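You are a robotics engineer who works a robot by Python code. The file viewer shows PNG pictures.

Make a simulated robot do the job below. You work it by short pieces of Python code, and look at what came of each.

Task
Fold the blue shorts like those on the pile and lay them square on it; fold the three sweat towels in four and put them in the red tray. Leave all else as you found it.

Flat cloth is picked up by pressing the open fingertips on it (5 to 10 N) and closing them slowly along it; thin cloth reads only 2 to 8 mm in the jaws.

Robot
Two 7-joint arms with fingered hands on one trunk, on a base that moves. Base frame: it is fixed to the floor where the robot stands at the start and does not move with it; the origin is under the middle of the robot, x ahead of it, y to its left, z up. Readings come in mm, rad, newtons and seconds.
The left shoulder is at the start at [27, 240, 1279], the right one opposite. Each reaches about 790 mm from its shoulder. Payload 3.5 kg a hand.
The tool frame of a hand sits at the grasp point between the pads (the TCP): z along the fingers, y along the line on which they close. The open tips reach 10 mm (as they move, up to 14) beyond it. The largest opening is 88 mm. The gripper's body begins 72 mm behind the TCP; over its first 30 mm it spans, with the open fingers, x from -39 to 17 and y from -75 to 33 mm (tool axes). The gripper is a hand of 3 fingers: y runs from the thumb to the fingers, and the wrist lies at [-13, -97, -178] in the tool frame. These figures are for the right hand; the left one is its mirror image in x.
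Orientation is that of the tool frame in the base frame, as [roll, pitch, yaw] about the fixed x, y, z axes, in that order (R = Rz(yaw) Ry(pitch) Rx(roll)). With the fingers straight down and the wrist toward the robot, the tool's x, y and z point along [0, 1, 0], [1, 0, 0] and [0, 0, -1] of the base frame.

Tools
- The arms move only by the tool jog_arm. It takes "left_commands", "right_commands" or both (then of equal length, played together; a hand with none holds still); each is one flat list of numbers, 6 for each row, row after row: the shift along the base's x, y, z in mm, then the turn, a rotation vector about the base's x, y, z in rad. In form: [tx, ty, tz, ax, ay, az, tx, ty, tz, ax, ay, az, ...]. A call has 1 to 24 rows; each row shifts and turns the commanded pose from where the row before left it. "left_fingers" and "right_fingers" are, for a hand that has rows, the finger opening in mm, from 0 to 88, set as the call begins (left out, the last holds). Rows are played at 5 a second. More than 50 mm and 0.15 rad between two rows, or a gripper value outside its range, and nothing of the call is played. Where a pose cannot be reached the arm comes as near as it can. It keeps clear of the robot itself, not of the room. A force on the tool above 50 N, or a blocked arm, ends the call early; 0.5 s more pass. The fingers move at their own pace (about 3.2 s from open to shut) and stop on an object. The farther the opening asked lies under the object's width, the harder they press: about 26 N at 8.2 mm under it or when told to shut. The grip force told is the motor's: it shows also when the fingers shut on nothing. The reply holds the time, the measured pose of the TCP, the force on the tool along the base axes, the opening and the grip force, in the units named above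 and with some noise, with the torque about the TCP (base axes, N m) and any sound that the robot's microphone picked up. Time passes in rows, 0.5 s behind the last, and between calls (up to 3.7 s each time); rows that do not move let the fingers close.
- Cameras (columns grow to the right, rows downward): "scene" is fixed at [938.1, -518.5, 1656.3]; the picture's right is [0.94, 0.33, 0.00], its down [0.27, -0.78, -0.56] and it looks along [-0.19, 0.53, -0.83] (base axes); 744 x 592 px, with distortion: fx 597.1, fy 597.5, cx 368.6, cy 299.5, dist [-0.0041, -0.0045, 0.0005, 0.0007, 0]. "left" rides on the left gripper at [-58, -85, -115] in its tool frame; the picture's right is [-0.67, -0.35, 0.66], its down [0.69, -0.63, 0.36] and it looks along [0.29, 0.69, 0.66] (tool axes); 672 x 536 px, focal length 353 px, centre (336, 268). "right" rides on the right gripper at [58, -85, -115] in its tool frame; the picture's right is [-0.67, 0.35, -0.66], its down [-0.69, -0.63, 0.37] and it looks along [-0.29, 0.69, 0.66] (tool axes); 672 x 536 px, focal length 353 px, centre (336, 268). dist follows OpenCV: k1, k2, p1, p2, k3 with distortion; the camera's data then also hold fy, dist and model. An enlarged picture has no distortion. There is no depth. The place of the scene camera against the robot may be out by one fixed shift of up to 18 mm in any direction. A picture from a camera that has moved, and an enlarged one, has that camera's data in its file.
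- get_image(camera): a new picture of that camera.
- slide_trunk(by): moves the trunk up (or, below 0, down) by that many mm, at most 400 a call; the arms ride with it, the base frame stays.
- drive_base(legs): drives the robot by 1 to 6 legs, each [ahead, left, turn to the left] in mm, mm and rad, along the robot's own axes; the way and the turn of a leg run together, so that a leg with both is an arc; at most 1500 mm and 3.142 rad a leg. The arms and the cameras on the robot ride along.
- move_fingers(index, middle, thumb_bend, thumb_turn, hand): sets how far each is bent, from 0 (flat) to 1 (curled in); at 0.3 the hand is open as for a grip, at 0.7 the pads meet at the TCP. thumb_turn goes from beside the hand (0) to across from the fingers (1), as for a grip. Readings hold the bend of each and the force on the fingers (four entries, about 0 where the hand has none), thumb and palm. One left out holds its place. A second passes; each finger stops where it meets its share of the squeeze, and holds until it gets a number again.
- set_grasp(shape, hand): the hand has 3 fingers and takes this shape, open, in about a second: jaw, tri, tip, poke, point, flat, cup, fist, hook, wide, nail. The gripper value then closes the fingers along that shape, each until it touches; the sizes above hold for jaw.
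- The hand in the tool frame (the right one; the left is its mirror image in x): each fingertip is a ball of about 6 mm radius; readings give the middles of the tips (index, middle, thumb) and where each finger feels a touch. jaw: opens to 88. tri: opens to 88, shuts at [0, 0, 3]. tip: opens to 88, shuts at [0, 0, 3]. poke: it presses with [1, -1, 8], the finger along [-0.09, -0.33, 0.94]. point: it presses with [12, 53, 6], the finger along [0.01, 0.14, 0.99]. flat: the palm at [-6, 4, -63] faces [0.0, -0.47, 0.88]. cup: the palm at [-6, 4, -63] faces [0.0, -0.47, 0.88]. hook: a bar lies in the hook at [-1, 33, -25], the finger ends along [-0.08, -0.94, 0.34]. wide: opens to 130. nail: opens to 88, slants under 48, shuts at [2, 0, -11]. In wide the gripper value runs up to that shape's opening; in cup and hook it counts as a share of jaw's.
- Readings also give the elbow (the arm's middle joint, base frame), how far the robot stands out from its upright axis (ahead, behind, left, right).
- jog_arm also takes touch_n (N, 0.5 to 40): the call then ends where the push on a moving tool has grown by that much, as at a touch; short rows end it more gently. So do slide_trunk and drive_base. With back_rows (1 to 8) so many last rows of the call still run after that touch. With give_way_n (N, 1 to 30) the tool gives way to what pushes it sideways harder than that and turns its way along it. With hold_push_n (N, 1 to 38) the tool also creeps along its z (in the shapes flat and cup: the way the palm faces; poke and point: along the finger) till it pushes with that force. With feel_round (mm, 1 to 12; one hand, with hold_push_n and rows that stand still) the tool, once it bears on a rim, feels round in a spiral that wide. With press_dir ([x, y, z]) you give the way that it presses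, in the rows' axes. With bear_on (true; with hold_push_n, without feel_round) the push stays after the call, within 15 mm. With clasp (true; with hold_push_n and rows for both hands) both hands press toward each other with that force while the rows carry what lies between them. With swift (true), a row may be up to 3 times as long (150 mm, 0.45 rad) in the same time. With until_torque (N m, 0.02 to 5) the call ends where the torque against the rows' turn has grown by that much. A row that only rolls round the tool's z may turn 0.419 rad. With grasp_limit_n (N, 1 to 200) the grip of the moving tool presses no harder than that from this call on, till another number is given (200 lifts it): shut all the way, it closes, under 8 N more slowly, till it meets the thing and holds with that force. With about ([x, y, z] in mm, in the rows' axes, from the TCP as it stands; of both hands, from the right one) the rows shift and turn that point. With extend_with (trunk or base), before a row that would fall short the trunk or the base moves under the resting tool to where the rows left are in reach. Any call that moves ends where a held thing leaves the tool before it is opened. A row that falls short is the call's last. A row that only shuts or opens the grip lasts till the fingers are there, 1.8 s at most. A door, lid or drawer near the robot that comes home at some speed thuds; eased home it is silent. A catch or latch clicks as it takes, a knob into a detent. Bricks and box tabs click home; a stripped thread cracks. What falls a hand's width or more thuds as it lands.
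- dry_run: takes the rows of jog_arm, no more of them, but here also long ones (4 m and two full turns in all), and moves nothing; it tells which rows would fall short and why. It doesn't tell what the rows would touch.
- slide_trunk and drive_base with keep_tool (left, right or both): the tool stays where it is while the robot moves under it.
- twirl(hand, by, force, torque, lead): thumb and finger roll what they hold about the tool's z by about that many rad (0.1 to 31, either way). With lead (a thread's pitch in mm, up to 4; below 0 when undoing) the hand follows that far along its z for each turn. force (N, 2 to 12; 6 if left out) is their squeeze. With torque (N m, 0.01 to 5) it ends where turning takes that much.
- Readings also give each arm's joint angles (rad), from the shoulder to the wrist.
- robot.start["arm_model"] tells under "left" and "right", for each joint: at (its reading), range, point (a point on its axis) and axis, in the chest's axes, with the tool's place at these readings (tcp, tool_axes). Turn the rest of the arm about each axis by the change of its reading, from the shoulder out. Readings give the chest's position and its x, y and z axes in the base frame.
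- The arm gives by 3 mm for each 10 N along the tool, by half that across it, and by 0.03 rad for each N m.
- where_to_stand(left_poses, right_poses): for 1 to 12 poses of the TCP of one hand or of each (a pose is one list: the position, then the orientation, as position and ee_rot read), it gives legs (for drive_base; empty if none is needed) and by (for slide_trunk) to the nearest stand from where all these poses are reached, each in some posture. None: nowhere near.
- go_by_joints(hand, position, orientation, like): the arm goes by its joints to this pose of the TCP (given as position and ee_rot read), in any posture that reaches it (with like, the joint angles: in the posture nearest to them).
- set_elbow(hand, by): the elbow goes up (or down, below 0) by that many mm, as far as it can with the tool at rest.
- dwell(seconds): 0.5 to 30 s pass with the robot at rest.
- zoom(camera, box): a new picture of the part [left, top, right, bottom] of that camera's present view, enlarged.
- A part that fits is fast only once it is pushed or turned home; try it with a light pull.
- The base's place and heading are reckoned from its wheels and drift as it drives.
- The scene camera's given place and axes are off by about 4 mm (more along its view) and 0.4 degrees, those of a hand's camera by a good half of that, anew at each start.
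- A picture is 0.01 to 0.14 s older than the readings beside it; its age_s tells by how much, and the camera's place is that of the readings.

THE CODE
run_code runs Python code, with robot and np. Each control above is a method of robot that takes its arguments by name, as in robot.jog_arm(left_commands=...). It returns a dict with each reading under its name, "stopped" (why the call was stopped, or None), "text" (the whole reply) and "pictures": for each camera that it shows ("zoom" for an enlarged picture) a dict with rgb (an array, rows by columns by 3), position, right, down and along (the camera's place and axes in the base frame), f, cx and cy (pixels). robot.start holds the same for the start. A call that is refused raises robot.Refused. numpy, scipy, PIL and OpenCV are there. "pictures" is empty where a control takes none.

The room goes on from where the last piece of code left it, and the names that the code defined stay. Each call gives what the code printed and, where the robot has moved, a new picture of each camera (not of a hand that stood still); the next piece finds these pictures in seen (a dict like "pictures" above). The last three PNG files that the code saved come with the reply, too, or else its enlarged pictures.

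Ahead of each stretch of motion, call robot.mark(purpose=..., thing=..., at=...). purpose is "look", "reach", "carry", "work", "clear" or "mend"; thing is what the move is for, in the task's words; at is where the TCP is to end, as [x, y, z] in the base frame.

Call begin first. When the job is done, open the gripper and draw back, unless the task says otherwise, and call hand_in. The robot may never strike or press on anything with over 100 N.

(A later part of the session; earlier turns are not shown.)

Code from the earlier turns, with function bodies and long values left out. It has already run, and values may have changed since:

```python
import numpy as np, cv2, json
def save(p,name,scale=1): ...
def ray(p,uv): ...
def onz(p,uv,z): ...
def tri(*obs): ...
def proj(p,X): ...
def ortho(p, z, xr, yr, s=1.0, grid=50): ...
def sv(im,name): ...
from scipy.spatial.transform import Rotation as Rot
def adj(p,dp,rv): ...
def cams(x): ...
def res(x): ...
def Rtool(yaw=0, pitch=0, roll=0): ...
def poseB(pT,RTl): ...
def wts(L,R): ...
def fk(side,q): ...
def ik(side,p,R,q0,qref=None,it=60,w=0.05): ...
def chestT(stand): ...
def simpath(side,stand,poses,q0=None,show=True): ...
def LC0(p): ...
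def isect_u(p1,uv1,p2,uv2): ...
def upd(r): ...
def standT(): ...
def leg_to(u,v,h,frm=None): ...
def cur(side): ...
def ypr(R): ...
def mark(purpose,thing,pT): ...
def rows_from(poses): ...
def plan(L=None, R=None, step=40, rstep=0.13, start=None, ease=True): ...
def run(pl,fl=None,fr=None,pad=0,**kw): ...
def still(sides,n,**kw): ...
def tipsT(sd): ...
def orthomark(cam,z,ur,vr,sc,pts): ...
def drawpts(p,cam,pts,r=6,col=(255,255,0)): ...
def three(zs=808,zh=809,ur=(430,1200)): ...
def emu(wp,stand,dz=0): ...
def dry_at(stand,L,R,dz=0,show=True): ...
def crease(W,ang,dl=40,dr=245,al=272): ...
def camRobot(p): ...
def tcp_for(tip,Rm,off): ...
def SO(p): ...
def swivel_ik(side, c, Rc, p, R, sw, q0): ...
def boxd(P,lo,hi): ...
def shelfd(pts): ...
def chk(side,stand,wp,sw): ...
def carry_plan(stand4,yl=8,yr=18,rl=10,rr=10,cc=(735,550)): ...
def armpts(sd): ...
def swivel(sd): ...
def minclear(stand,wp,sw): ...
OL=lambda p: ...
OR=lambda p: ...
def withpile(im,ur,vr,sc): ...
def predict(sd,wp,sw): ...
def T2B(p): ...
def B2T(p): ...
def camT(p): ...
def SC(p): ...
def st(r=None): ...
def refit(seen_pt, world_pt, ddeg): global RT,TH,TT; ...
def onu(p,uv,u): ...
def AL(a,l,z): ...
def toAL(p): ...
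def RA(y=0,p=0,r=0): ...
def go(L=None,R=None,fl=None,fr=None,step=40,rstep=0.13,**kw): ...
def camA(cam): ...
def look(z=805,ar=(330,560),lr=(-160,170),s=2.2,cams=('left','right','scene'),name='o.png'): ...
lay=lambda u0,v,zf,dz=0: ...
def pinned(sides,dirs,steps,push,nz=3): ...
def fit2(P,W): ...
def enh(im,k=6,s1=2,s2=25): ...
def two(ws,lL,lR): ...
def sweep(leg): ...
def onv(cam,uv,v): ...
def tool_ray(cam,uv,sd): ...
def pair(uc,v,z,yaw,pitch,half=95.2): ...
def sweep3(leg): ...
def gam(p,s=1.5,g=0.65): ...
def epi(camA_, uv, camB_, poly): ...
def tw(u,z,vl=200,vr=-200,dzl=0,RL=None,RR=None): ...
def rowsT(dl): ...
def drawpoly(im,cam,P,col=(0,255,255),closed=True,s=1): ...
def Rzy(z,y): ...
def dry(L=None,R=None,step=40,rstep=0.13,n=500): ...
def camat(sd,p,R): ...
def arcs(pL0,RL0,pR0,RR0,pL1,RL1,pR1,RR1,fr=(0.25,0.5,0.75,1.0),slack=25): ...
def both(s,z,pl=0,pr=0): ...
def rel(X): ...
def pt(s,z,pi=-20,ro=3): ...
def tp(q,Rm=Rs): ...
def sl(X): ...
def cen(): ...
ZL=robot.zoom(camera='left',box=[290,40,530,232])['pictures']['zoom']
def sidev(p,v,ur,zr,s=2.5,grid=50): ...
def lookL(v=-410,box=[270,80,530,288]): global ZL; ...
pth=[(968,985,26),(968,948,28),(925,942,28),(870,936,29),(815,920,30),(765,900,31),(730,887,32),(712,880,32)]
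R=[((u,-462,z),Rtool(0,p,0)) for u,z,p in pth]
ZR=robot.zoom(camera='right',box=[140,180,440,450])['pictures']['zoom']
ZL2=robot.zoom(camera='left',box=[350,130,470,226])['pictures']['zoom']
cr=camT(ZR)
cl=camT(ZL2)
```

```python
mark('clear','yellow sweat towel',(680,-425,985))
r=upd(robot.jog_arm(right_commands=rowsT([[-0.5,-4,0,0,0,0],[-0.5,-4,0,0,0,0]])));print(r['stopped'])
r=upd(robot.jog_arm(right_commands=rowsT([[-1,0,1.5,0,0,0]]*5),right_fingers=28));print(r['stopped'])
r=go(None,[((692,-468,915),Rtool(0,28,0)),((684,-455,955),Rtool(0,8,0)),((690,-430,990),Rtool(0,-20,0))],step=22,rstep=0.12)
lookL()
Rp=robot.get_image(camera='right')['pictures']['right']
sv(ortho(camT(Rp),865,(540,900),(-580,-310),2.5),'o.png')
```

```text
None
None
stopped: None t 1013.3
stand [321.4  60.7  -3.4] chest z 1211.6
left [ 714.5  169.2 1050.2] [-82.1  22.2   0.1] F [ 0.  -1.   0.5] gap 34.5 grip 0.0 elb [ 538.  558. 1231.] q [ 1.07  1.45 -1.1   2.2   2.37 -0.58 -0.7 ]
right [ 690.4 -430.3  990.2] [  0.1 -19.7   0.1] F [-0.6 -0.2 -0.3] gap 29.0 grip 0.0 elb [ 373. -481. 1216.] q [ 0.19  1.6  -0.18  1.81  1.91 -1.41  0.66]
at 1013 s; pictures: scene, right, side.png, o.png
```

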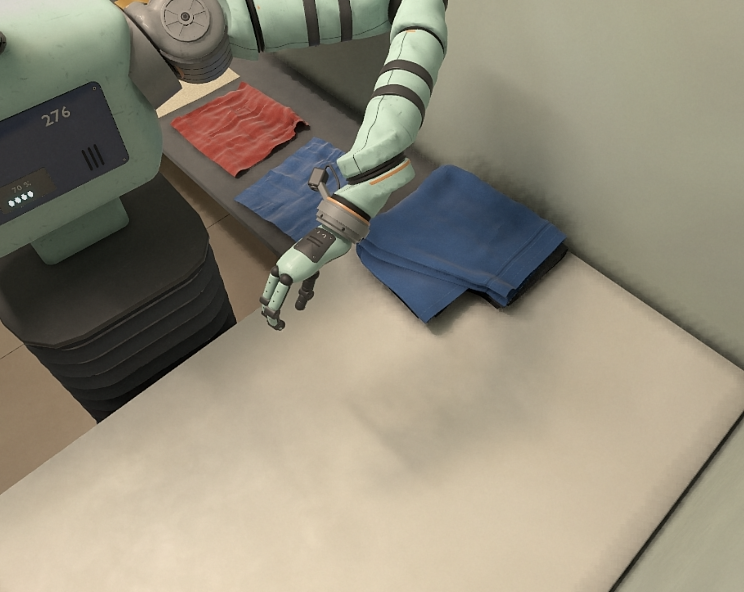

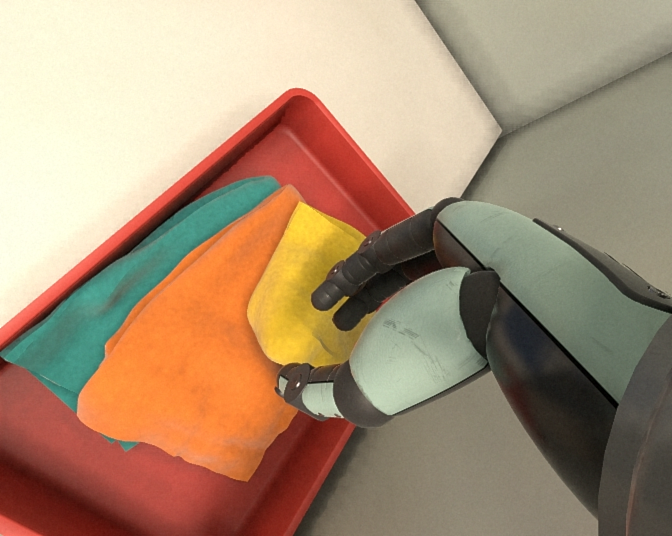

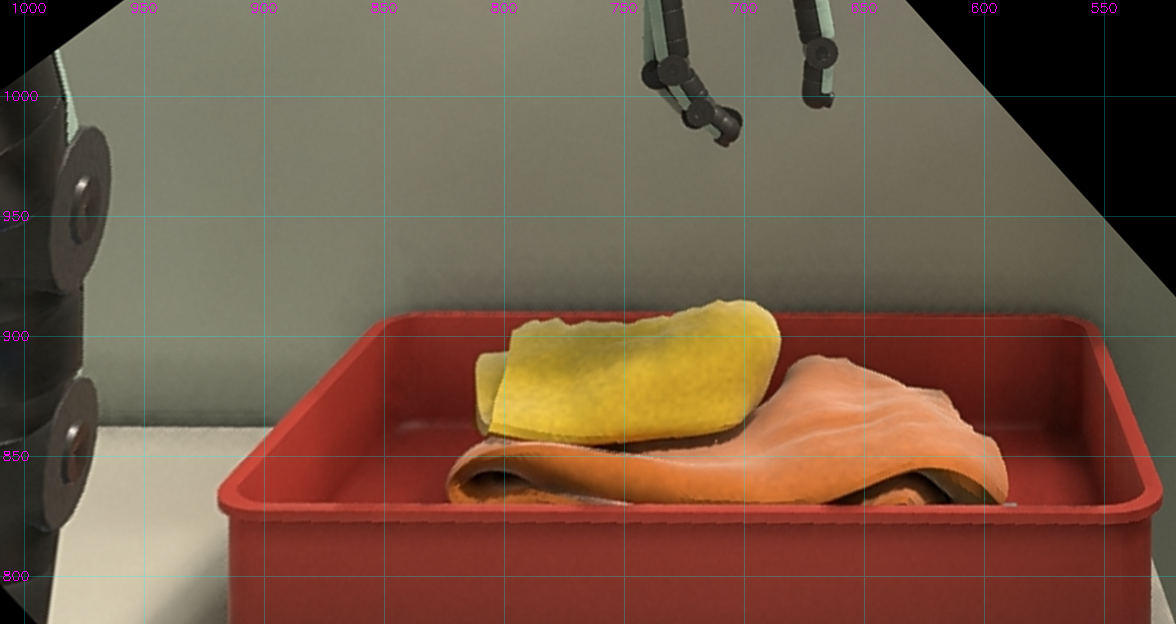

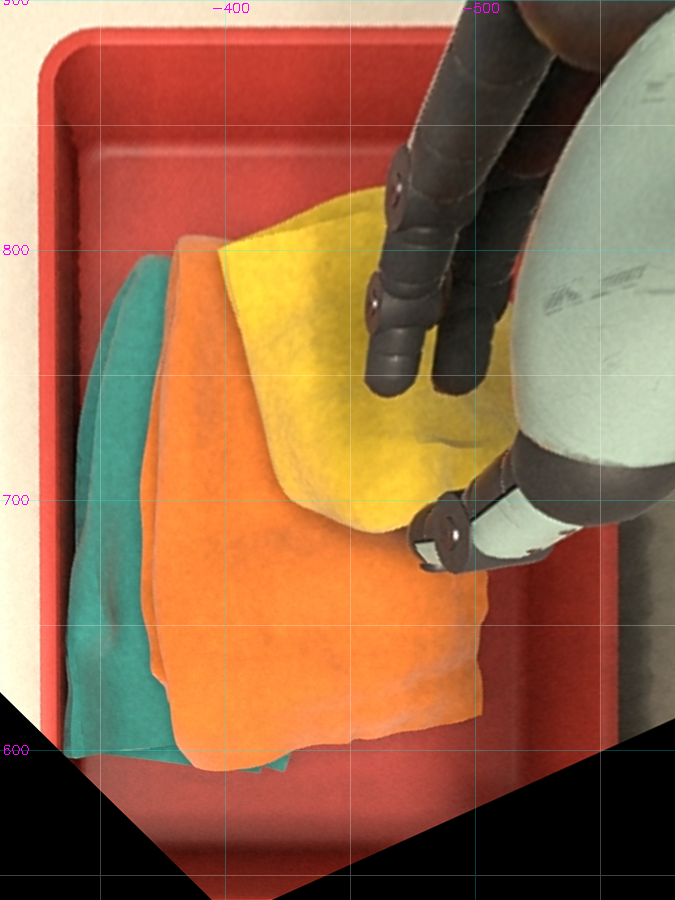

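```python
ZL2=robot.zoom(camera='left',box=[360,140,460,220])['pictures']['zoom'];sv(ZL2['rgb'],'z2.png')
ZR=robot.zoom(camera='right',box=[200,170,440,400])['pictures']['zoom'];sv(ZR['rgb'],'z.png')
Y=np.array([[800,-398,865],[835,-530,860],[720,-548,870],[700,-425,865]],float)
ims=[]
for p,Rm in [((600,-400,1000),Rtool(0,-25,0)),((640,-330,1020),Rtool(-20,-25,0)),((680,-300,1030),Rtool(-50,-25,0)),((600,-440,1000),Rtool(0,-15,0)),((720,-330,1020),Rtool(-70,-25,0)),((640,-380,1020),Rtool(-25,-30,0))]:
    c=camat('right',np.array(p,float),Rm);uv=proj(c,Y);im=Rp['rgb'].copy();cv2.polylines(im,[uv.astype(np.int32)],True,(0,0,255),2);ims.append(cv2.resize(im,None,fx=.6,fy=.6))
sv(np.vstack([np.hstack(ims[:3]),np.hstack(ims[3:])]),'c.png')
```

```text
at 1013 s; pictures: z2.png, z.png, c.png
```

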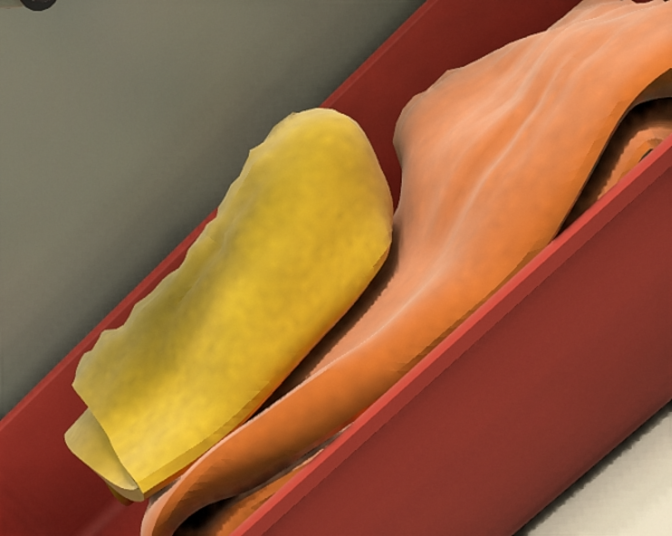

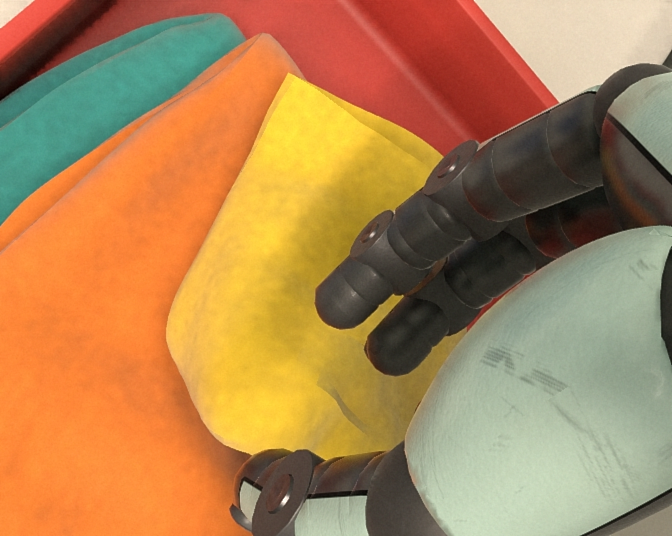

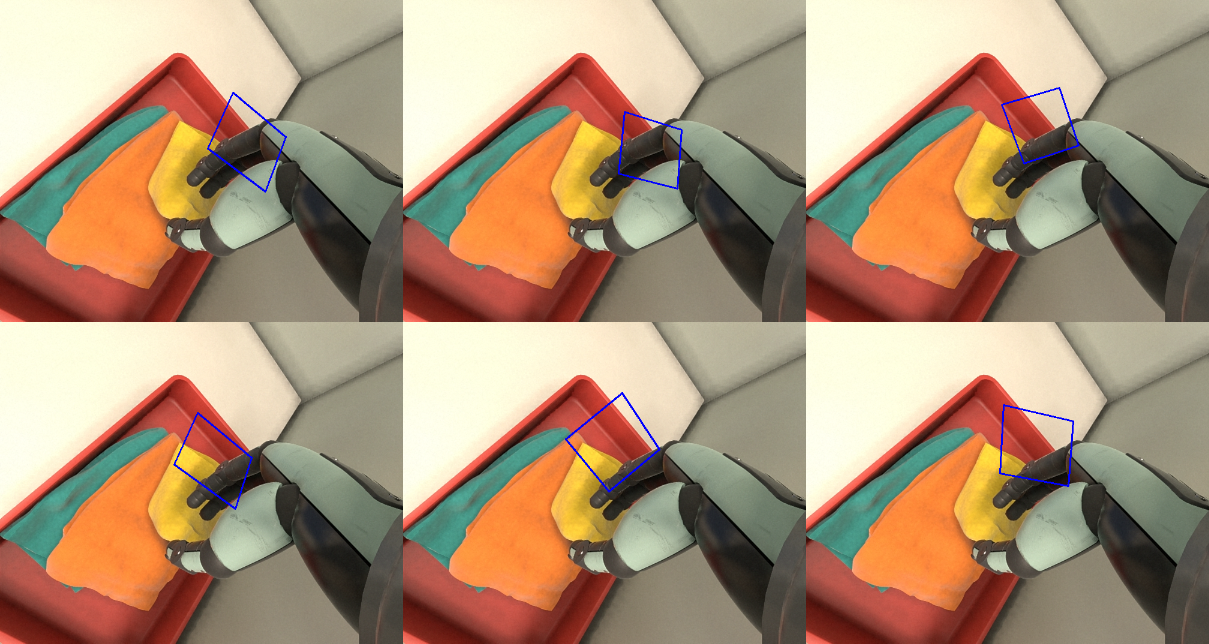

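```python
mask=np.zeros((536,672),np.uint8)
cv2.fillPoly(mask,[np.array([(305,300),(330,262),(372,226),(440,196),(560,215),(672,285),(672,536),(590,536),(480,390),(370,430),(300,418),(272,385),(285,360),(330,355)],np.int32)],255)
Y=np.array([[812,-392,865],[850,-535,860],[705,-555,870],[680,-470,880],[690,-415,865]],float)
p0,R0_=cur('right');res=[]
for u in range(640,861,30):
  for v in (-440,-400,-360):
    for z in (1000,1040,1080):
      for yaw in (-30,-15,0,15):
        for pit in (-25,-15,-5,5):
          for roll in (-15,0,15):
            Rm=Rtool(yaw,pit,roll);c=camat('right',np.array([u,v,z],float),Rm);uv=proj(c,Y)
            if uv.min()<5 or uv[:,0].max()>667 or uv[:,1].max()>531: continue
            m=np.zeros_like(mask);cv2.fillPoly(m,[uv.astype(np.int32)],255)
            if (m&mask).any(): continue
            cost=np.linalg.norm(np.array([u,v,z])-p0)+200*Rot.from_matrix(Rm@R0_.T).magnitude()
            res.append((round(cost),u,v,z,yaw,pit,roll,c['position'].round().tolist()))
res.sort();[print(x) for x in res[:14]];
```

```text
(116, 700, -440, 1040, -15, -15, -15, [667.0, -342.0, 1154.0])
(125, 700, -440, 1040, 0, -5, -15, [623.0, -354.0, 1143.0])
(128, 670, -440, 1040, 0, -5, -15, [593.0, -354.0, 1143.0])
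(129, 730, -440, 1040, -15, -15, -15, [697.0, -342.0, 1154.0])
(135, 700, -440, 1000, -30, -5, -15, [677.0, -327.0, 1103.0])
(135, 700, -440, 1040, -15, -5, -15, [648.0, -337.0, 1143.0])
(138, 670, -440, 1040, -15, -5, -15, [618.0, -337.0, 1143.0])
(138, 730, -440, 1040, 0, -5, -15, [653.0, -354.0, 1143.0])
(141, 760, -440, 1040, 0, -15, -15, [702.0, -354.0, 1154.0])
(143, 670, -440, 1000, -30, -5, -15, [647.0, -327.0, 1103.0])
(146, 700, -440, 1080, 0, -15, -15, [642.0, -354.0, 1194.0])
(148, 670, -440, 1080, 0, -15, -15, [612.0, -354.0, 1194.0])
(148, 730, -440, 1040, -15, -5, -15, [678.0, -337.0, 1143.0])
(150, 730, -440, 1040, 15, -15, -15, [652.0, -372.0, 1154.0])
at 1013 s; pictures: none, as the robot has not moved
```

```python
mark('clear','yellow sweat towel',(740,-436,1042))
r=go(None,[((740,-436,1042),Rtool(-15,-14,-16))],step=25,rstep=0.1)
Rp=robot.get_image(camera='right')['pictures']['right']
uv=proj(camT(Rp),Y);x0,y0=uv.min(0)-25;x1,y1=uv.max(0)+25
ZR=robot.zoom(camera='right',box=[int(max(x0,0)),int(max(y0,0)),int(x1),int(min(y1,536))])['pictures']['zoom'];sv(ZR['rgb'],'z.png')
sv(ortho(camT(Rp),862,(540,900),(-580,-310),2.5),'o.png')
```

```text
stopped: None t 1014.8
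stand [321.5  60.8  -3.4] chest z 1211.6
left [ 714.6  169.4 1050.1] [-82.1  22.2   0.1] F [ 0.2 -1.1  0.2] gap 34.5 grip 0.2 elb [ 538.  558. 1231.] q [ 1.07  1.45 -1.1   2.2   2.37 -0.58 -0.7 ]
right [ 740.9 -436.4 1041.8] [-15.2 -14.  -15.9] F [-1.   2.  -1.2] gap 29.0 grip 0.1 elb [ 424. -473. 1213.] q [ 0.62  1.52 -0.43  1.84  1.7  -1.77  1.1 ]
at 1015 s; pictures: scene, right, z.png, o.png
```

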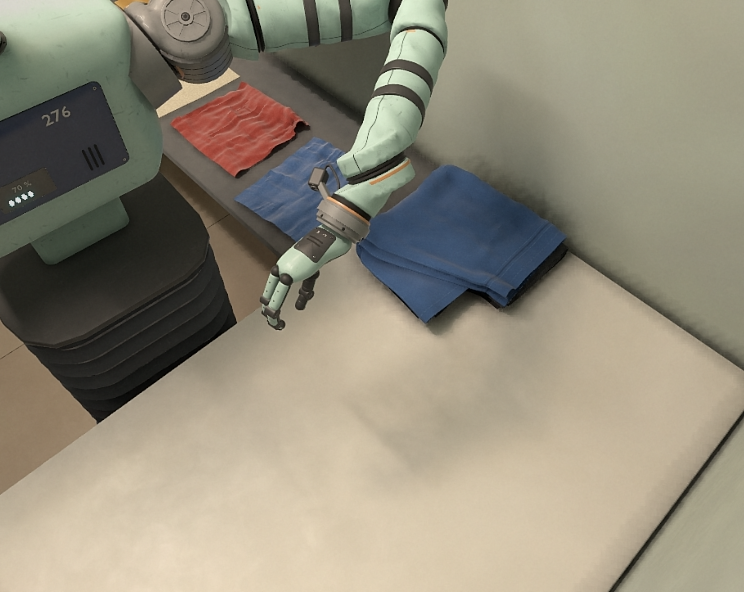

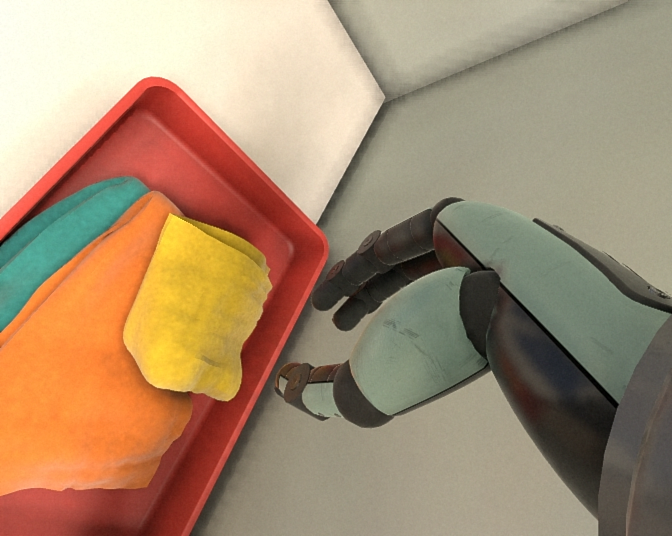

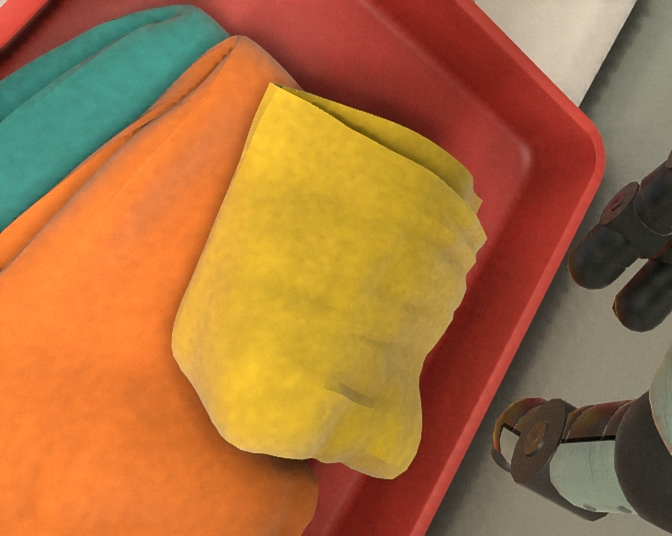

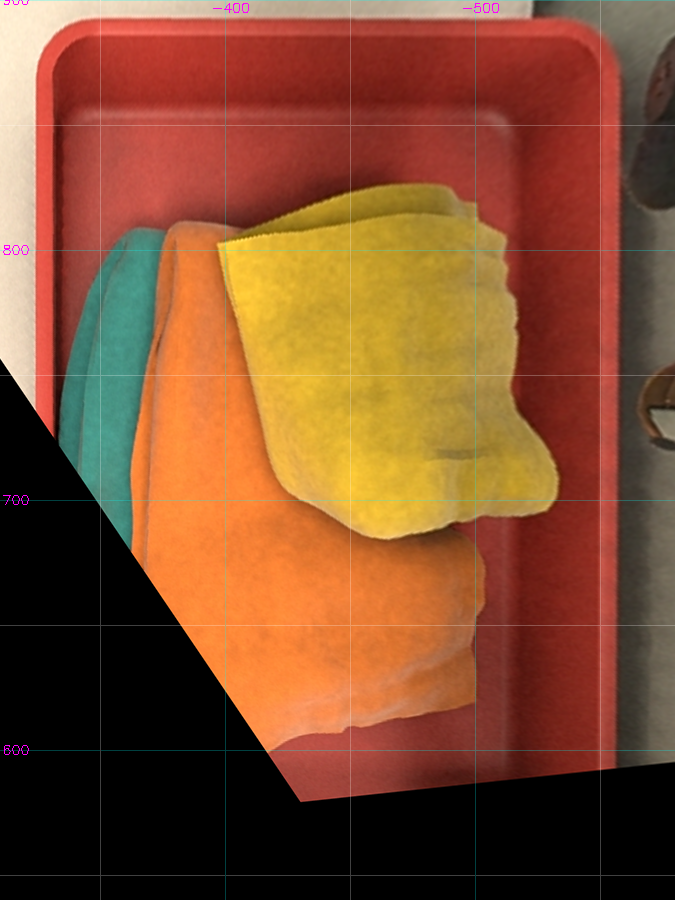

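```python
ZL2=robot.zoom(camera='left',box=[355,170,425,226])['pictures']['zoom'];sv(gam(ZL2,1.4,0.7),'z2.png')
ZR2=robot.zoom(camera='right',box=[155,190,285,294])['pictures']['zoom'];sv(gam(ZR2,1.4,1.2),'z.png')
ZR3=robot.zoom(camera='right',box=[115,310,255,422])['pictures']['zoom'];sv(gam(ZR3,1.4,1.2),'z3.png')
```

```text
at 1015 s; pictures: z2.png, z.png, z3.png
```

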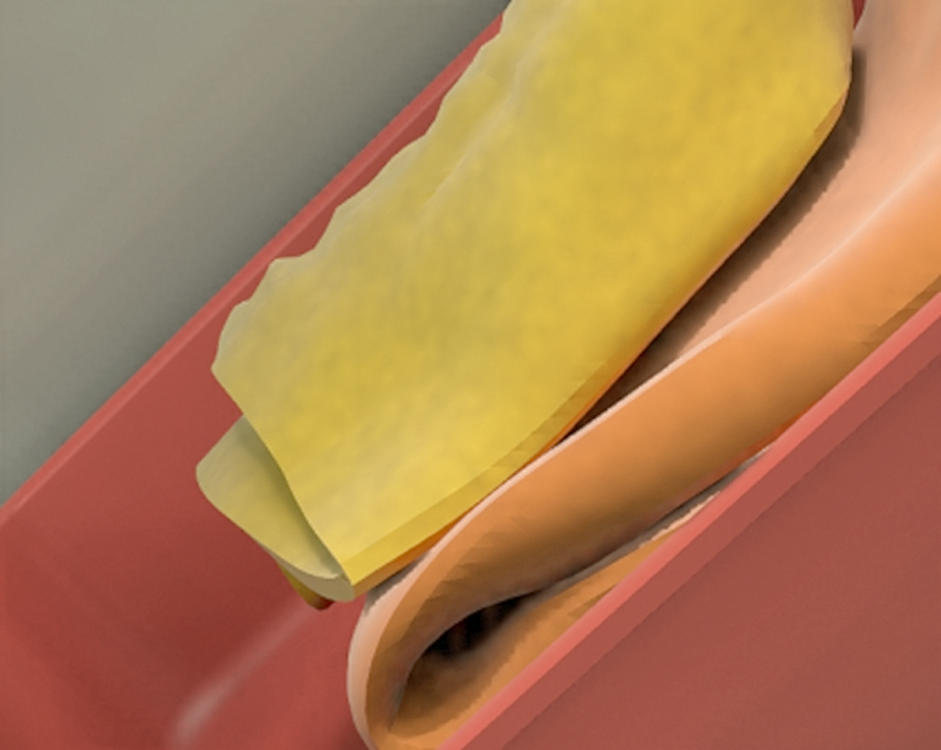

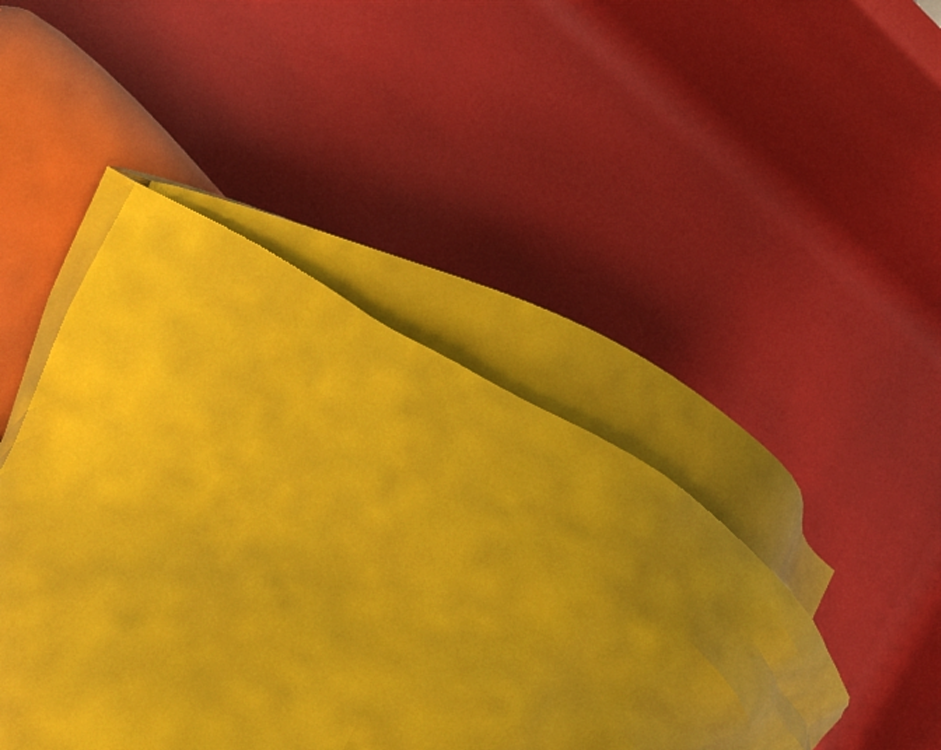

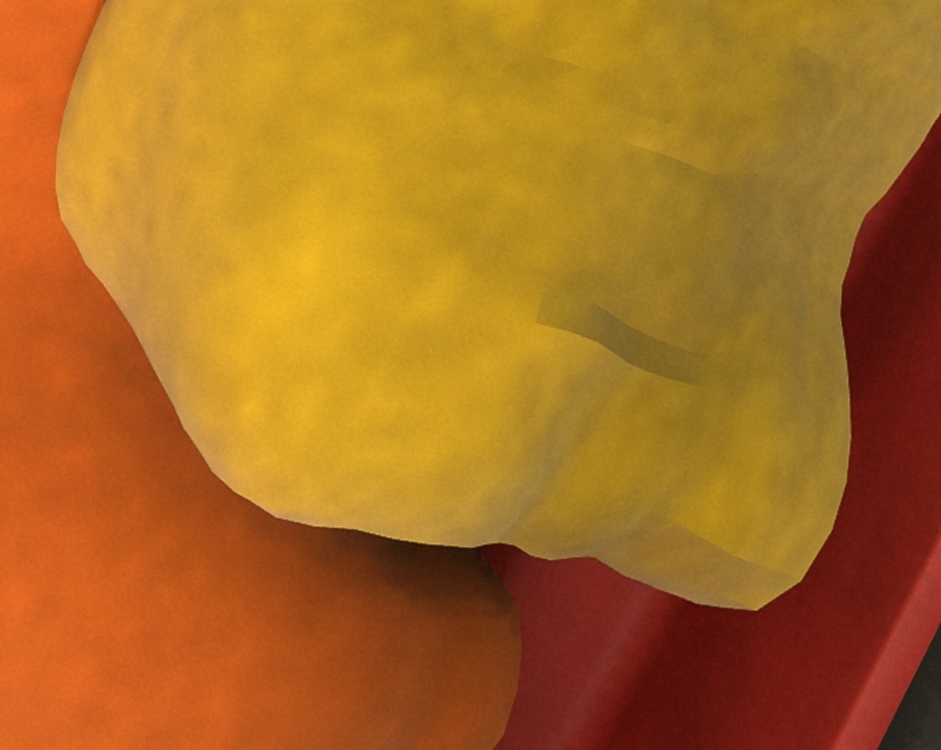

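```python
cr=camT(ZR2);cl=camT(ZL2)
def dens(pts,n=25):
    pts=np.array(pts,float)/1.4;return np.vstack([np.linspace(a,b,n,endpoint=False) for a,b in zip(pts[:-1],pts[1:])]+[pts[-1:]])
def match(Rpts,Lpts):
    Rd=dens(Rpts)
    for q in np.array(Lpts,float)/1.4:
        out=[(tri((cr,a),(cl,q))) for a in Rd];e=np.array([sum(o[1]) for o in out])
        idx=[i for i in range(len(e)) if e[i]<1.0 and (i==0 or e[i]<=e[i-1]) and (i==len(e)-1 or e[i]<e[i+1])]
        print((q*1.4).round(),[out[i][0].tolist() for i in idx][:3] or ('best',out[e.argmin()]))
print('top');match([(108,168),(300,268),(400,335),(540,405),(660,472),(740,535),(815,620),(848,700)],[(352,585),(325,548),(295,500),(275,455),(240,412),(213,370)])
print('second');match([(108,168),(228,198),(400,255),(500,287),(600,333),(700,395),(780,460),(803,500),(803,532),(833,570)],[(340,598),(290,570),(250,537),(210,500),(196,472),(215,445),(243,415)])
for v in(-400,-420,-440,-460,-480): print('piece',onv(cl,(322/1.4,609/1.4),v).round(),onv(cl,(270/1.4,555/1.4),v).round())
```

```text
top
[352. 585.] [[809.7, -422.9, 854.8], [810.7, -427.4, 853.1], [819.4, -461.4, 840.2]]
[325. 548.] [[822.6, -481.7, 840.8], [823.0, -483.9, 839.9], [823.4, -486.1, 839.1]]
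[295. 500.] [[818.6, -477.5, 852.4]]
[275. 455.] [[814.3, -472.1, 862.7], [814.7, -474.1, 862.0], [815.1, -476.2, 861.3]]
[240. 412.] ('best', (array([ 809.8, -461.9,  875.7]), [0.8, 0.8]))
[213. 370.] ('best', (array([ 807.4, -461.5,  884.3]), [1.0, 1.0]))
second
[340. 598.] [[810.3, -412.5, 858.6], [811.8, -416.7, 857.1], [837.5, -522.4, 816.6]]
[290. 570.] [[817.2, -431.7, 860.8], [817.5, -432.8, 860.4], [817.9, -433.9, 860.0]]
[250. 537.] [[821.4, -446.8, 864.2], [821.9, -448.8, 863.6], [822.3, -450.0, 863.2]]
[210. 500.] ('best', (array([ 821.1, -450.4,  872.2]), [1.0, 1.0]))
[196. 472.] ('best', (array([ 821.6, -459.8,  874.2]), [0.9, 0.9]))
[215. 445.] [[809.5, -428.4, 886.1], [809.8, -429.4, 885.8], [810.2, -430.4, 885.5]]
[243. 415.] [[796.8, -401.7, 895.4], [798.0, -405.3, 894.3], [819.0, -498.5, 863.0]]
piece [ 810. -400.  864.] [ 810. -400.  877.]
piece [ 815. -420.  857.] [ 815. -420.  869.]
piece [ 821. -440.  849.] [ 820. -440.  862.]
piece [ 826. -460.  841.] [ 825. -460.  855.]
piece [ 831. -480.  834.] [ 830. -480.  847.]
at 1015 s; pictures: none, as the robot has not moved
```

```python
tg=np.array([[815,-400,860],[822,-470,850],[818,-530,820],[810,-510,870]],float)
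p0,R0_=cur('right');sh=np.array([335,-180,1212.]);res=[]
hp=np.array([[0,0,14],[0,40,0],[0,-30,0],[-39,-75,-72],[-39,33,-72],[-24,50,-50],[58,-85,-115],[80,-100,-115],[-13,-97,-178],[-60,-97,-178]],float)
cT=np.array([58,-85,-115.])
for yaw in range(-100,31,10):
 for pit in range(-70,11,10):
  for roll in range(-50,31,10):
    Rm=Rtool(yaw,pit,roll);ang=Rot.from_matrix(Rm@R0_.T).magnitude()
    if ang>1.25: continue
    for wv in (-300,-350,-400,-450):
     for wz in (1050,1100,1150):
        wu=sh[0]+np.sqrt(585**2-(wv-sh[1])**2-(wz-sh[2])**2);p=np.array([wu,wv,wz])-Rm@[-13,-97,-178]
        H=p+hp@Rm.T
        if H[:,1].min()<-530 or H[:,2].min()<915: continue
        c=camat('right',p,Rm);uv=proj(c,tg)
        if ((tg-c['position'])@c['along']).min()<50 or uv.min()<8 or uv[:,0].max()>664 or uv[:,1].max()>528: continue
        if mask[uv[:,1].astype(int),uv[:,0].astype(int)].any(): continue
        d=c['position']-tg[1];res.append((round(d[0]/np.linalg.norm(d)-0.1*ang,3),round(np.degrees(np.arcsin(d[0]/np.linalg.norm(d)))),yaw,pit,roll,p.round().tolist(),c['position'].round().tolist()))
res.sort(reverse=True);[print(x) for x in res[:12]];
print([ (j['range']) for j in robot.start['arm_model']['right']['joints']] if 'joints' in robot.start['arm_model']['right'] else robot.start['arm_model']['right'].keys())
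```

```text
(np.float64(0.357), 28, -80, 10, -20, [870.0, -432.0, 948.0], [946.0, -318.0, 1019.0])
(np.float64(0.355), 28, -80, 0, -20, [852.0, -454.0, 928.0], [930.0, -354.0, 1016.0])
(np.float64(0.341), 27, -70, 10, -30, [866.0, -443.0, 959.0], [934.0, -315.0, 1013.0])
(np.float64(0.336), 25, -60, 0, -30, [865.0, -473.0, 939.0], [915.0, -345.0, 1009.0])
(np.float64(0.333), 24, -50, 0, -30, [899.0, -424.0, 939.0], [927.0, -290.0, 1009.0])
(np.float64(0.327), 25, -70, 0, -30, [844.0, -468.0, 939.0], [916.0, -351.0, 1009.0])
(np.float64(0.323), 25, -70, 0, -20, [879.0, -458.0, 978.0], [938.0, -346.0, 1066.0])
(np.float64(0.322), 26, -80, 10, -20, [878.0, -432.0, 998.0], [953.0, -318.0, 1069.0])
(np.float64(0.321), 26, -80, 10, -30, [841.0, -435.0, 959.0], [931.0, -322.0, 1013.0])
(np.float64(0.319), 25, -70, 0, -30, [857.0, -418.0, 939.0], [929.0, -301.0, 1009.0])
(np.float64(0.314), 25, -80, 0, -30, [824.0, -459.0, 939.0], [915.0, -356.0, 1009.0])
(np.float64(0.312), 25, -80, 0, -20, [873.0, -404.0, 978.0], [951.0, -304.0, 1066.0])
dict_keys(['at', 'range', 'point', 'axis', 'slides', 'tcp', 'tool_axes'])
at 1015 s; pictures: none, as the robot has not moved
```

```python
print(np.round(robot.start['arm_model']['right']['range'],2))
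for p,a in [((865,-470,942),(-60,0,-30)),((895,-424,942),(-50,0,-30)),((852,-454,932),(-80,0,-20)),((879,-458,978),(-70,0,-20))]:
    dry(None,[(p,Rtool(*a))],n=330)
    predict('right',[(np.array(p,float),Rtool(*a))],swivel('right'))
```

```text
[[-1.15  2.97]
 [-0.4   2.57]
 [-2.57  2.57]
 [ 0.03  2.51]
 [-2.86  2.86]
 [-2.86  2.86]
 [-3.    3.  ]]
8 every row is in reach
right fingertips at the last pose, as now bent (base frame): [[555.0, -850.0, 935.0], [543.0, -851.0, 944.0], [549.0, -810.0, 940.0]]
right [ 865. -470.  942.] e 0 sw 87 E [ 602. -350. 1156.] W [ 884. -347. 1102.] shelf 745
7 every row is in reach
right fingertips at the last pose, as now bent (base frame): [[606.0, -822.0, 936.0], [594.0, -824.0, 944.0], [593.0, -782.0, 940.0]]
right [ 895. -424.  942.] e 0 sw 87 E [ 612. -335. 1155.] W [ 892. -300. 1102.] shelf 745
10 every row is in reach
right fingertips at the last pose, as now bent (base frame): [[544.0, -830.0, 926.0], [531.0, -826.0, 932.0], [552.0, -790.0, 930.0]]
right [ 852. -454.  932.] e 0 sw 87 E [ 601. -352. 1157.] W [ 883. -350. 1103.] shelf 745
9 every row is in reach
right fingertips at the last pose, as now bent (base frame): [[570.0, -846.0, 972.0], [557.0, -845.0, 978.0], [571.0, -805.0, 976.0]]
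right [ 879. -458.  978.] e 0 sw 87 E [ 606. -352. 1181.] W [ 892. -350. 1149.] shelf 745
at 1015 s; pictures: scene
```

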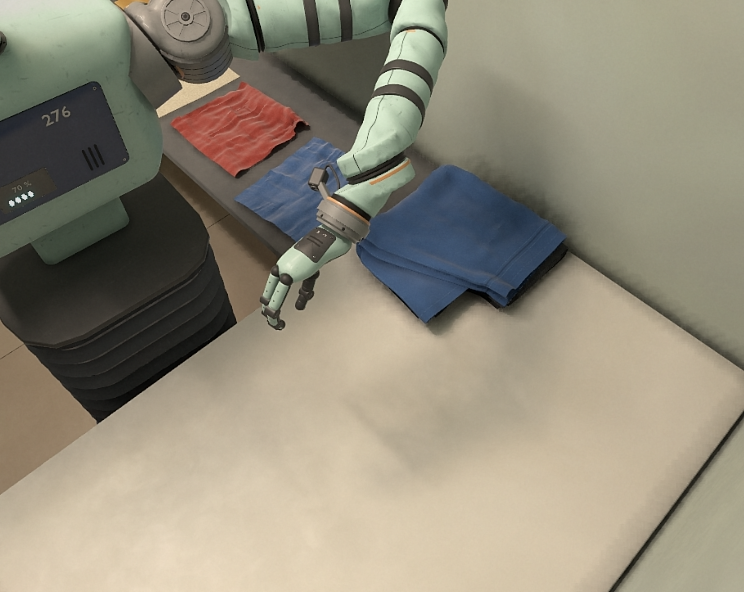

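```python
pv=(878,-455,945);Rv=Rtool(-62,2,-27)
mark('look','yellow sweat towel',pv)
r=go(None,[(pv,Rv)],step=28,rstep=0.12)
Rp=robot.get_image(camera='right')['pictures']['right']
uv=proj(camT(Rp),np.array([[830,-385,860],[830,-540,810],[690,-530,880],[690,-410,870]],float));x0,y0=uv.min(0)-15;x1,y1=uv.max(0)+15
ZR4=robot.zoom(camera='right',box=[int(max(x0,0)),int(max(y0,0)),int(x1),int(min(y1,536))])['pictures']['zoom'];sv(gam(ZR4,1.5,0.9),'z.png')
```

```text
stopped: None t 1017.1
stand [321.4  60.7  -3.4] chest z 1211.6
left [ 714.3  169.7 1050.2] [-82.1  22.2   0.1] F [-1.1 -0.3 -0.1] gap 34.5 grip 0.0 elb [ 538.  558. 1231.] q [ 1.07  1.45 -1.1   2.2   2.37 -0.58 -0.7 ]
right [ 878.  -454.4  945.2] [-61.7   1.9 -26.9] F [-0.6  2.1  0.1] gap 29.0 grip 0.0 elb [ 602. -341. 1137.] q [ 1.12  0.79 -0.85  0.84  1.1  -2.01  1.72]
at 1017 s; pictures: scene, right, z.png
```

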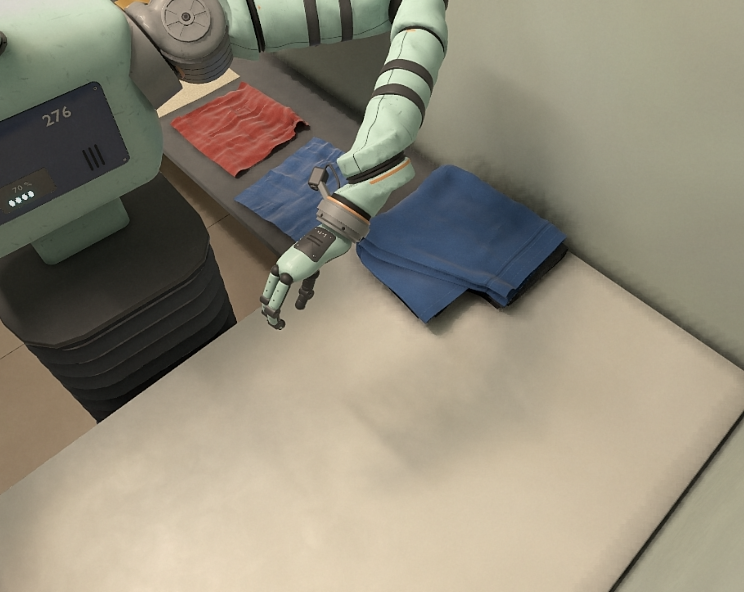

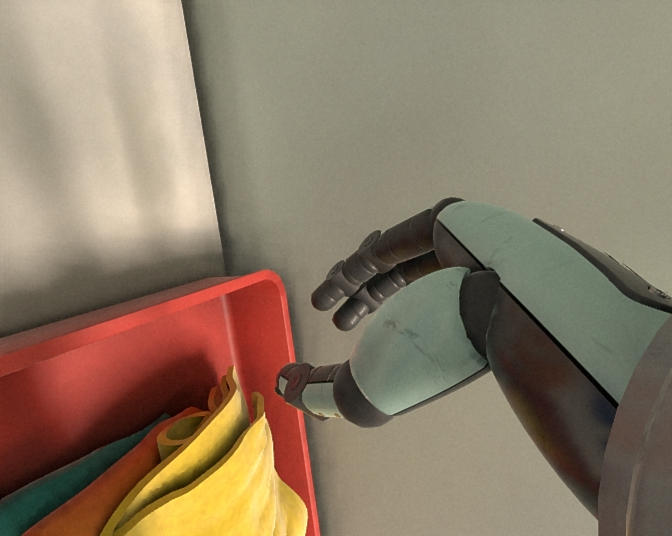

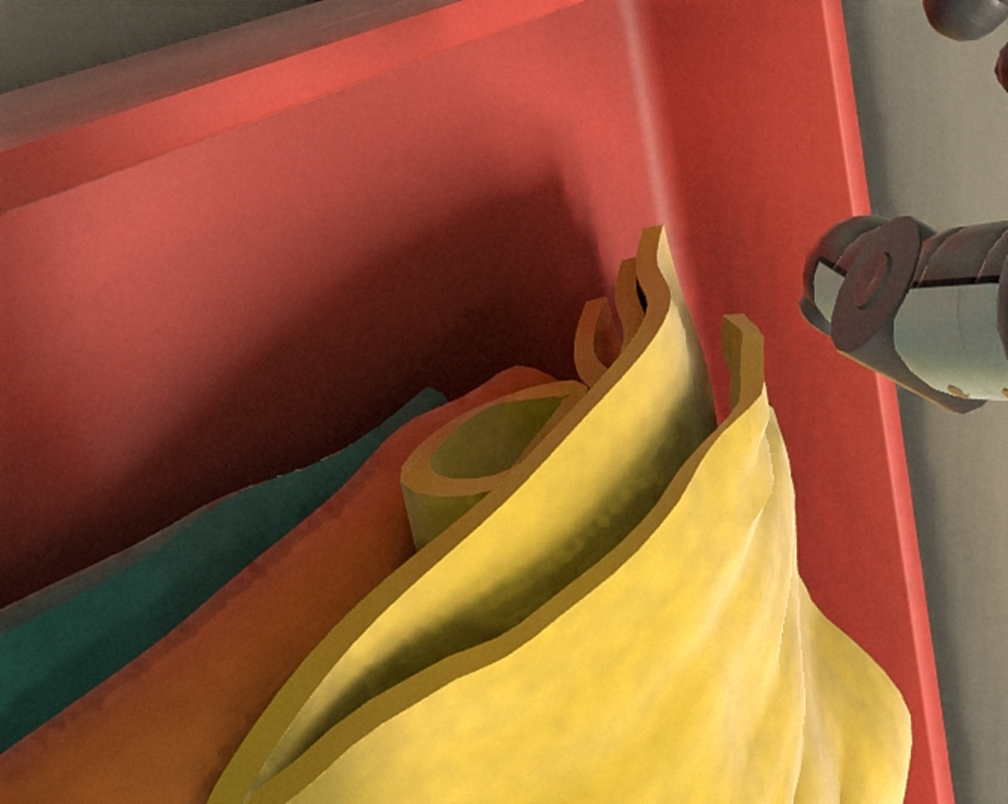

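```python
c4=camT(ZR4);f4=lambda x,y:(x/1.5,y/1.5);f2=lambda x,y:(x/1.4,y/1.4)
print('cam',c4['position'].round())
print('c1',tri((c4,f4(745,316)),(cr,f2(848,700))))
print('c2',tri((c4,f4(660,228)),(cr,f2(833,570))))
print('loop',tri((c4,f4(403,475)),(cl,f2(322,609))),tri((c4,f4(415,492)),(cl,f2(270,555))))
for nm,q in [('c3',(628,262)),('c4',(598,300)),('loopR',(585,385)),('loopL',(403,475)),('orange corner',(520,368)),('teal corner',(432,390))]:
    print(nm,[onu(c4,f4(*q),u).round().tolist() for u in (805,815,825)])
ZR5=robot.zoom(camera='right',box=[140,350,280,462])['pictures']['zoom'];sv(np.rot90(gam(ZR5,1.6,0.75),2).copy(),'z.png')
def endv(p,u,vr,zr,s=5):
    W=int((vr[1]-vr[0])*s);H=int((zr[1]-zr[0])*s);vs=vr[0]+np.arange(W)/s;zs=zr[1]-np.arange(H)/s
    Zg,Vg=np.meshgrid(zs,vs,indexing='ij');uv=proj(p,np.stack([np.full((H,W),u),Vg,Zg],-1)).astype(np.float32)
    im=np.ascontiguousarray(cv2.remap(p['rgb'],uv[...,0],uv[...,1],cv2.INTER_CUBIC))
    for v in range(int(np.ceil(vr[0]/20))*20,int(vr[1]),20): cv2.putText(im,str(v),(int((v-vr[0])*s)-16,12),0,0.45,(255,255,255),1)
    for z in range(int(np.ceil(zr[0]/20))*20,int(zr[1]),20): cv2.putText(im,str(z),(2,int((zr[1]-z)*s)+4),0,0.45,(255,255,255),1)
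    return im
sv(endv(c4,818,(-560,-380),(780,910)),'e.png')
```

```text
cam [ 928. -328. 1018.]
c1 (array([ 807.5, -516.3,  853.3]), [1.7, 1.7])
c2 (array([ 827.6, -513.1,  836.8]), [1.9, 1.9])
loop (array([ 820.7, -437.7,  848.9]), [1.0, 1.0]) (array([ 821.2, -434. ,  860.8]), [4.2, 4.2])
c3 [[805.0, -533.0, 802.0], [815.0, -517.0, 820.0], [825.0, -500.0, 837.0]]
c4 [[805.0, -516.0, 809.0], [815.0, -501.0, 826.0], [825.0, -485.0, 843.0]]
loopR [[805.0, -486.0, 834.0], [815.0, -474.0, 849.0], [825.0, -461.0, 864.0]]
loopL [[805.0, -454.0, 822.0], [815.0, -444.0, 838.0], [825.0, -434.0, 854.0]]
orange corner [[805.0, -488.0, 814.0], [815.0, -475.0, 831.0], [825.0, -462.0, 848.0]]
teal corner [[805.0, -476.0, 802.0], [815.0, -464.0, 820.0], [825.0, -452.0, 837.0]]
at 1017 s; pictures: z.png, e.png
```

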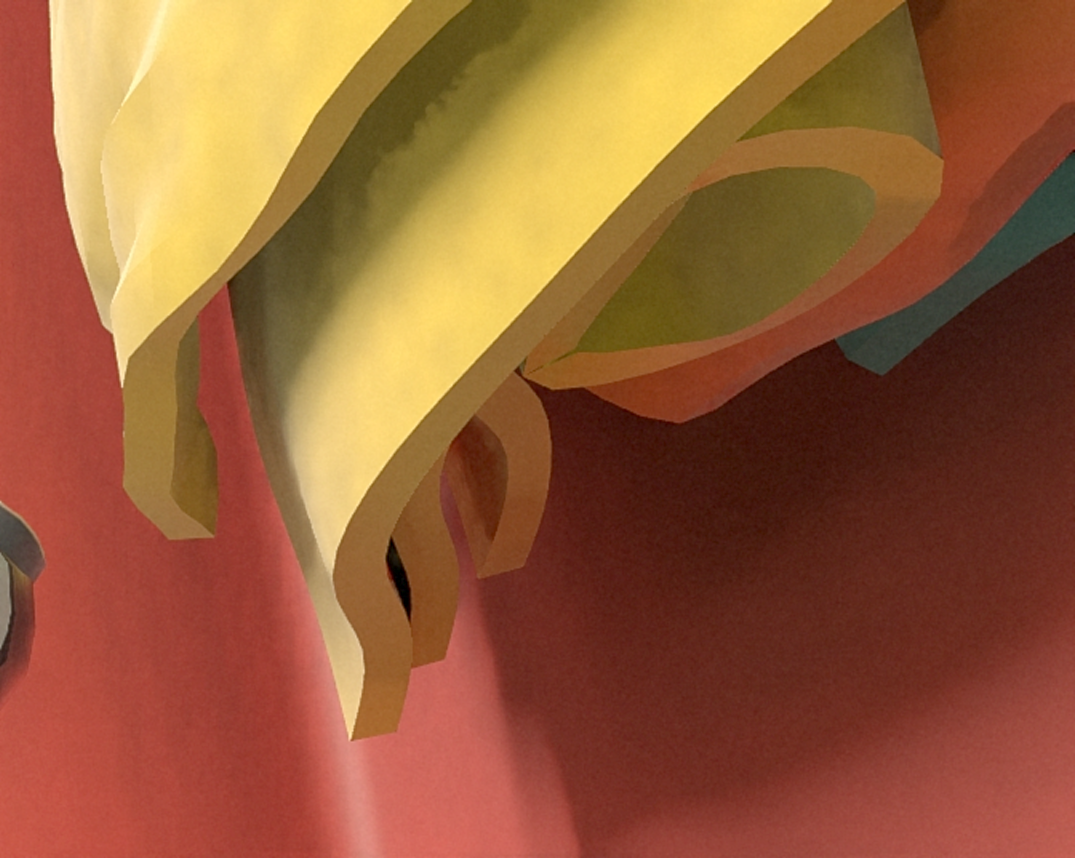

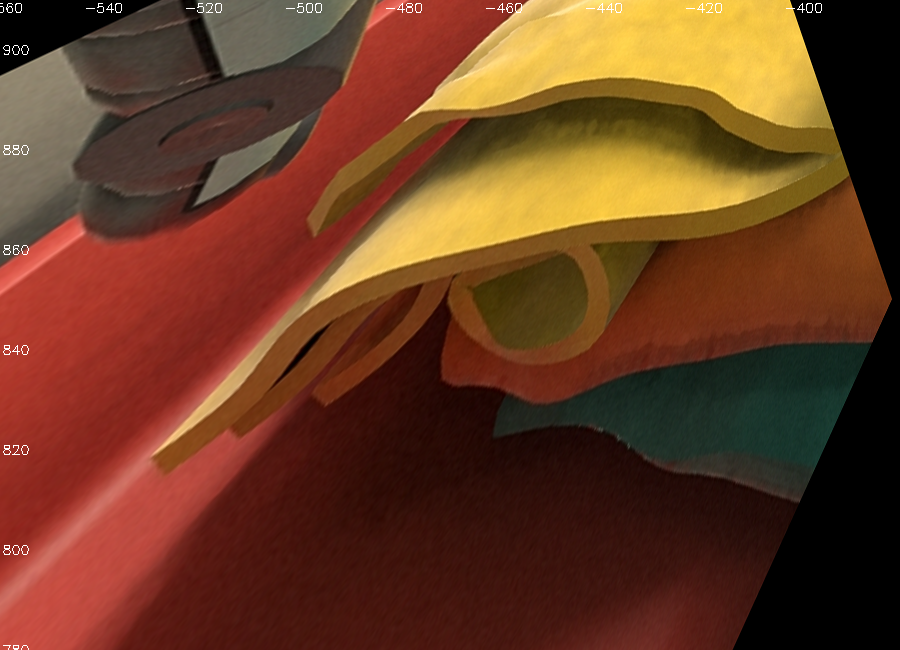

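```python
ch=camat('right',np.array([934,-462.9,999.6]),Rtool(0.3,22,-0.1));cL=camT(ZL)
def viaside(u,z): return proj(cL,np.array([u,-410,z],float))
for nm,a,b in [('fold left end',(222,436),(870,998)),('finger half low',(52,388),(922,884)),('thumb half low',(57,545),(872,889))]:
    print(nm,tri((ch,a),(cL,viaside(*b))))
for q in [(215,500),(190,475),(320,468),(385,420)]:
    print(q,[onz(ch,q,z).round().tolist() for z in (890,940,990)])
# present fold end, from the top view
c0=camT(ZR3)
for q in [(60,190),(215,472),(280,517),(480,547),(600,558),(757,610),(850,440),(540,320)]:
    print(q,[onz(c0,(q[0]/1.4,q[1]/1.4),z).round().tolist() for z in (855,870,885)])
lookL(-465)
```

```text
fold left end (array([ 878.6, -443.3,  990.4]), [2.9, 2.9])
finger half low (array([ 920.3, -401.8,  887.6]), [1.8, 1.8])
thumb half low (array([ 882.4, -446.6,  876.2]), [1.9, 1.9])
(215, 500) [[919.0, -500.0, 890.0], [890.0, -474.0, 940.0], [861.0, -448.0, 990.0]]
(190, 475) [[923.0, -481.0, 890.0], [892.0, -460.0, 940.0], [862.0, -440.0, 990.0]]
(320, 468) [[977.0, -571.0, 890.0], [932.0, -526.0, 940.0], [887.0, -481.0, 990.0]]
(385, 420) [[1076.0, -654.0, 890.0], [1004.0, -586.0, 940.0], [932.0, -518.0, 990.0]]
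(60, 190) [[706.0, -426.0, 855.0], [706.0, -421.0, 870.0], [706.0, -417.0, 885.0]]
(215, 472) [[686.0, -458.0, 855.0], [687.0, -452.0, 870.0], [688.0, -446.0, 885.0]]
(280, 517) [[684.0, -468.0, 855.0], [685.0, -462.0, 870.0], [686.0, -455.0, 885.0]]
(480, 547) [[689.0, -493.0, 855.0], [690.0, -485.0, 870.0], [691.0, -477.0, 885.0]]
(600, 558) [[694.0, -508.0, 855.0], [694.0, -500.0, 870.0], [695.0, -491.0, 885.0]]
(757, 610) [[696.0, -534.0, 855.0], [696.0, -524.0, 870.0], [697.0, -514.0, 885.0]]
(850, 440) [[720.0, -534.0, 855.0], [720.0, -524.0, 870.0], [719.0, -514.0, 885.0]]
(540, 320) [[716.0, -484.0, 855.0], [716.0, -477.0, 870.0], [715.0, -469.0, 885.0]]
at 1017 s; pictures: side.png
```

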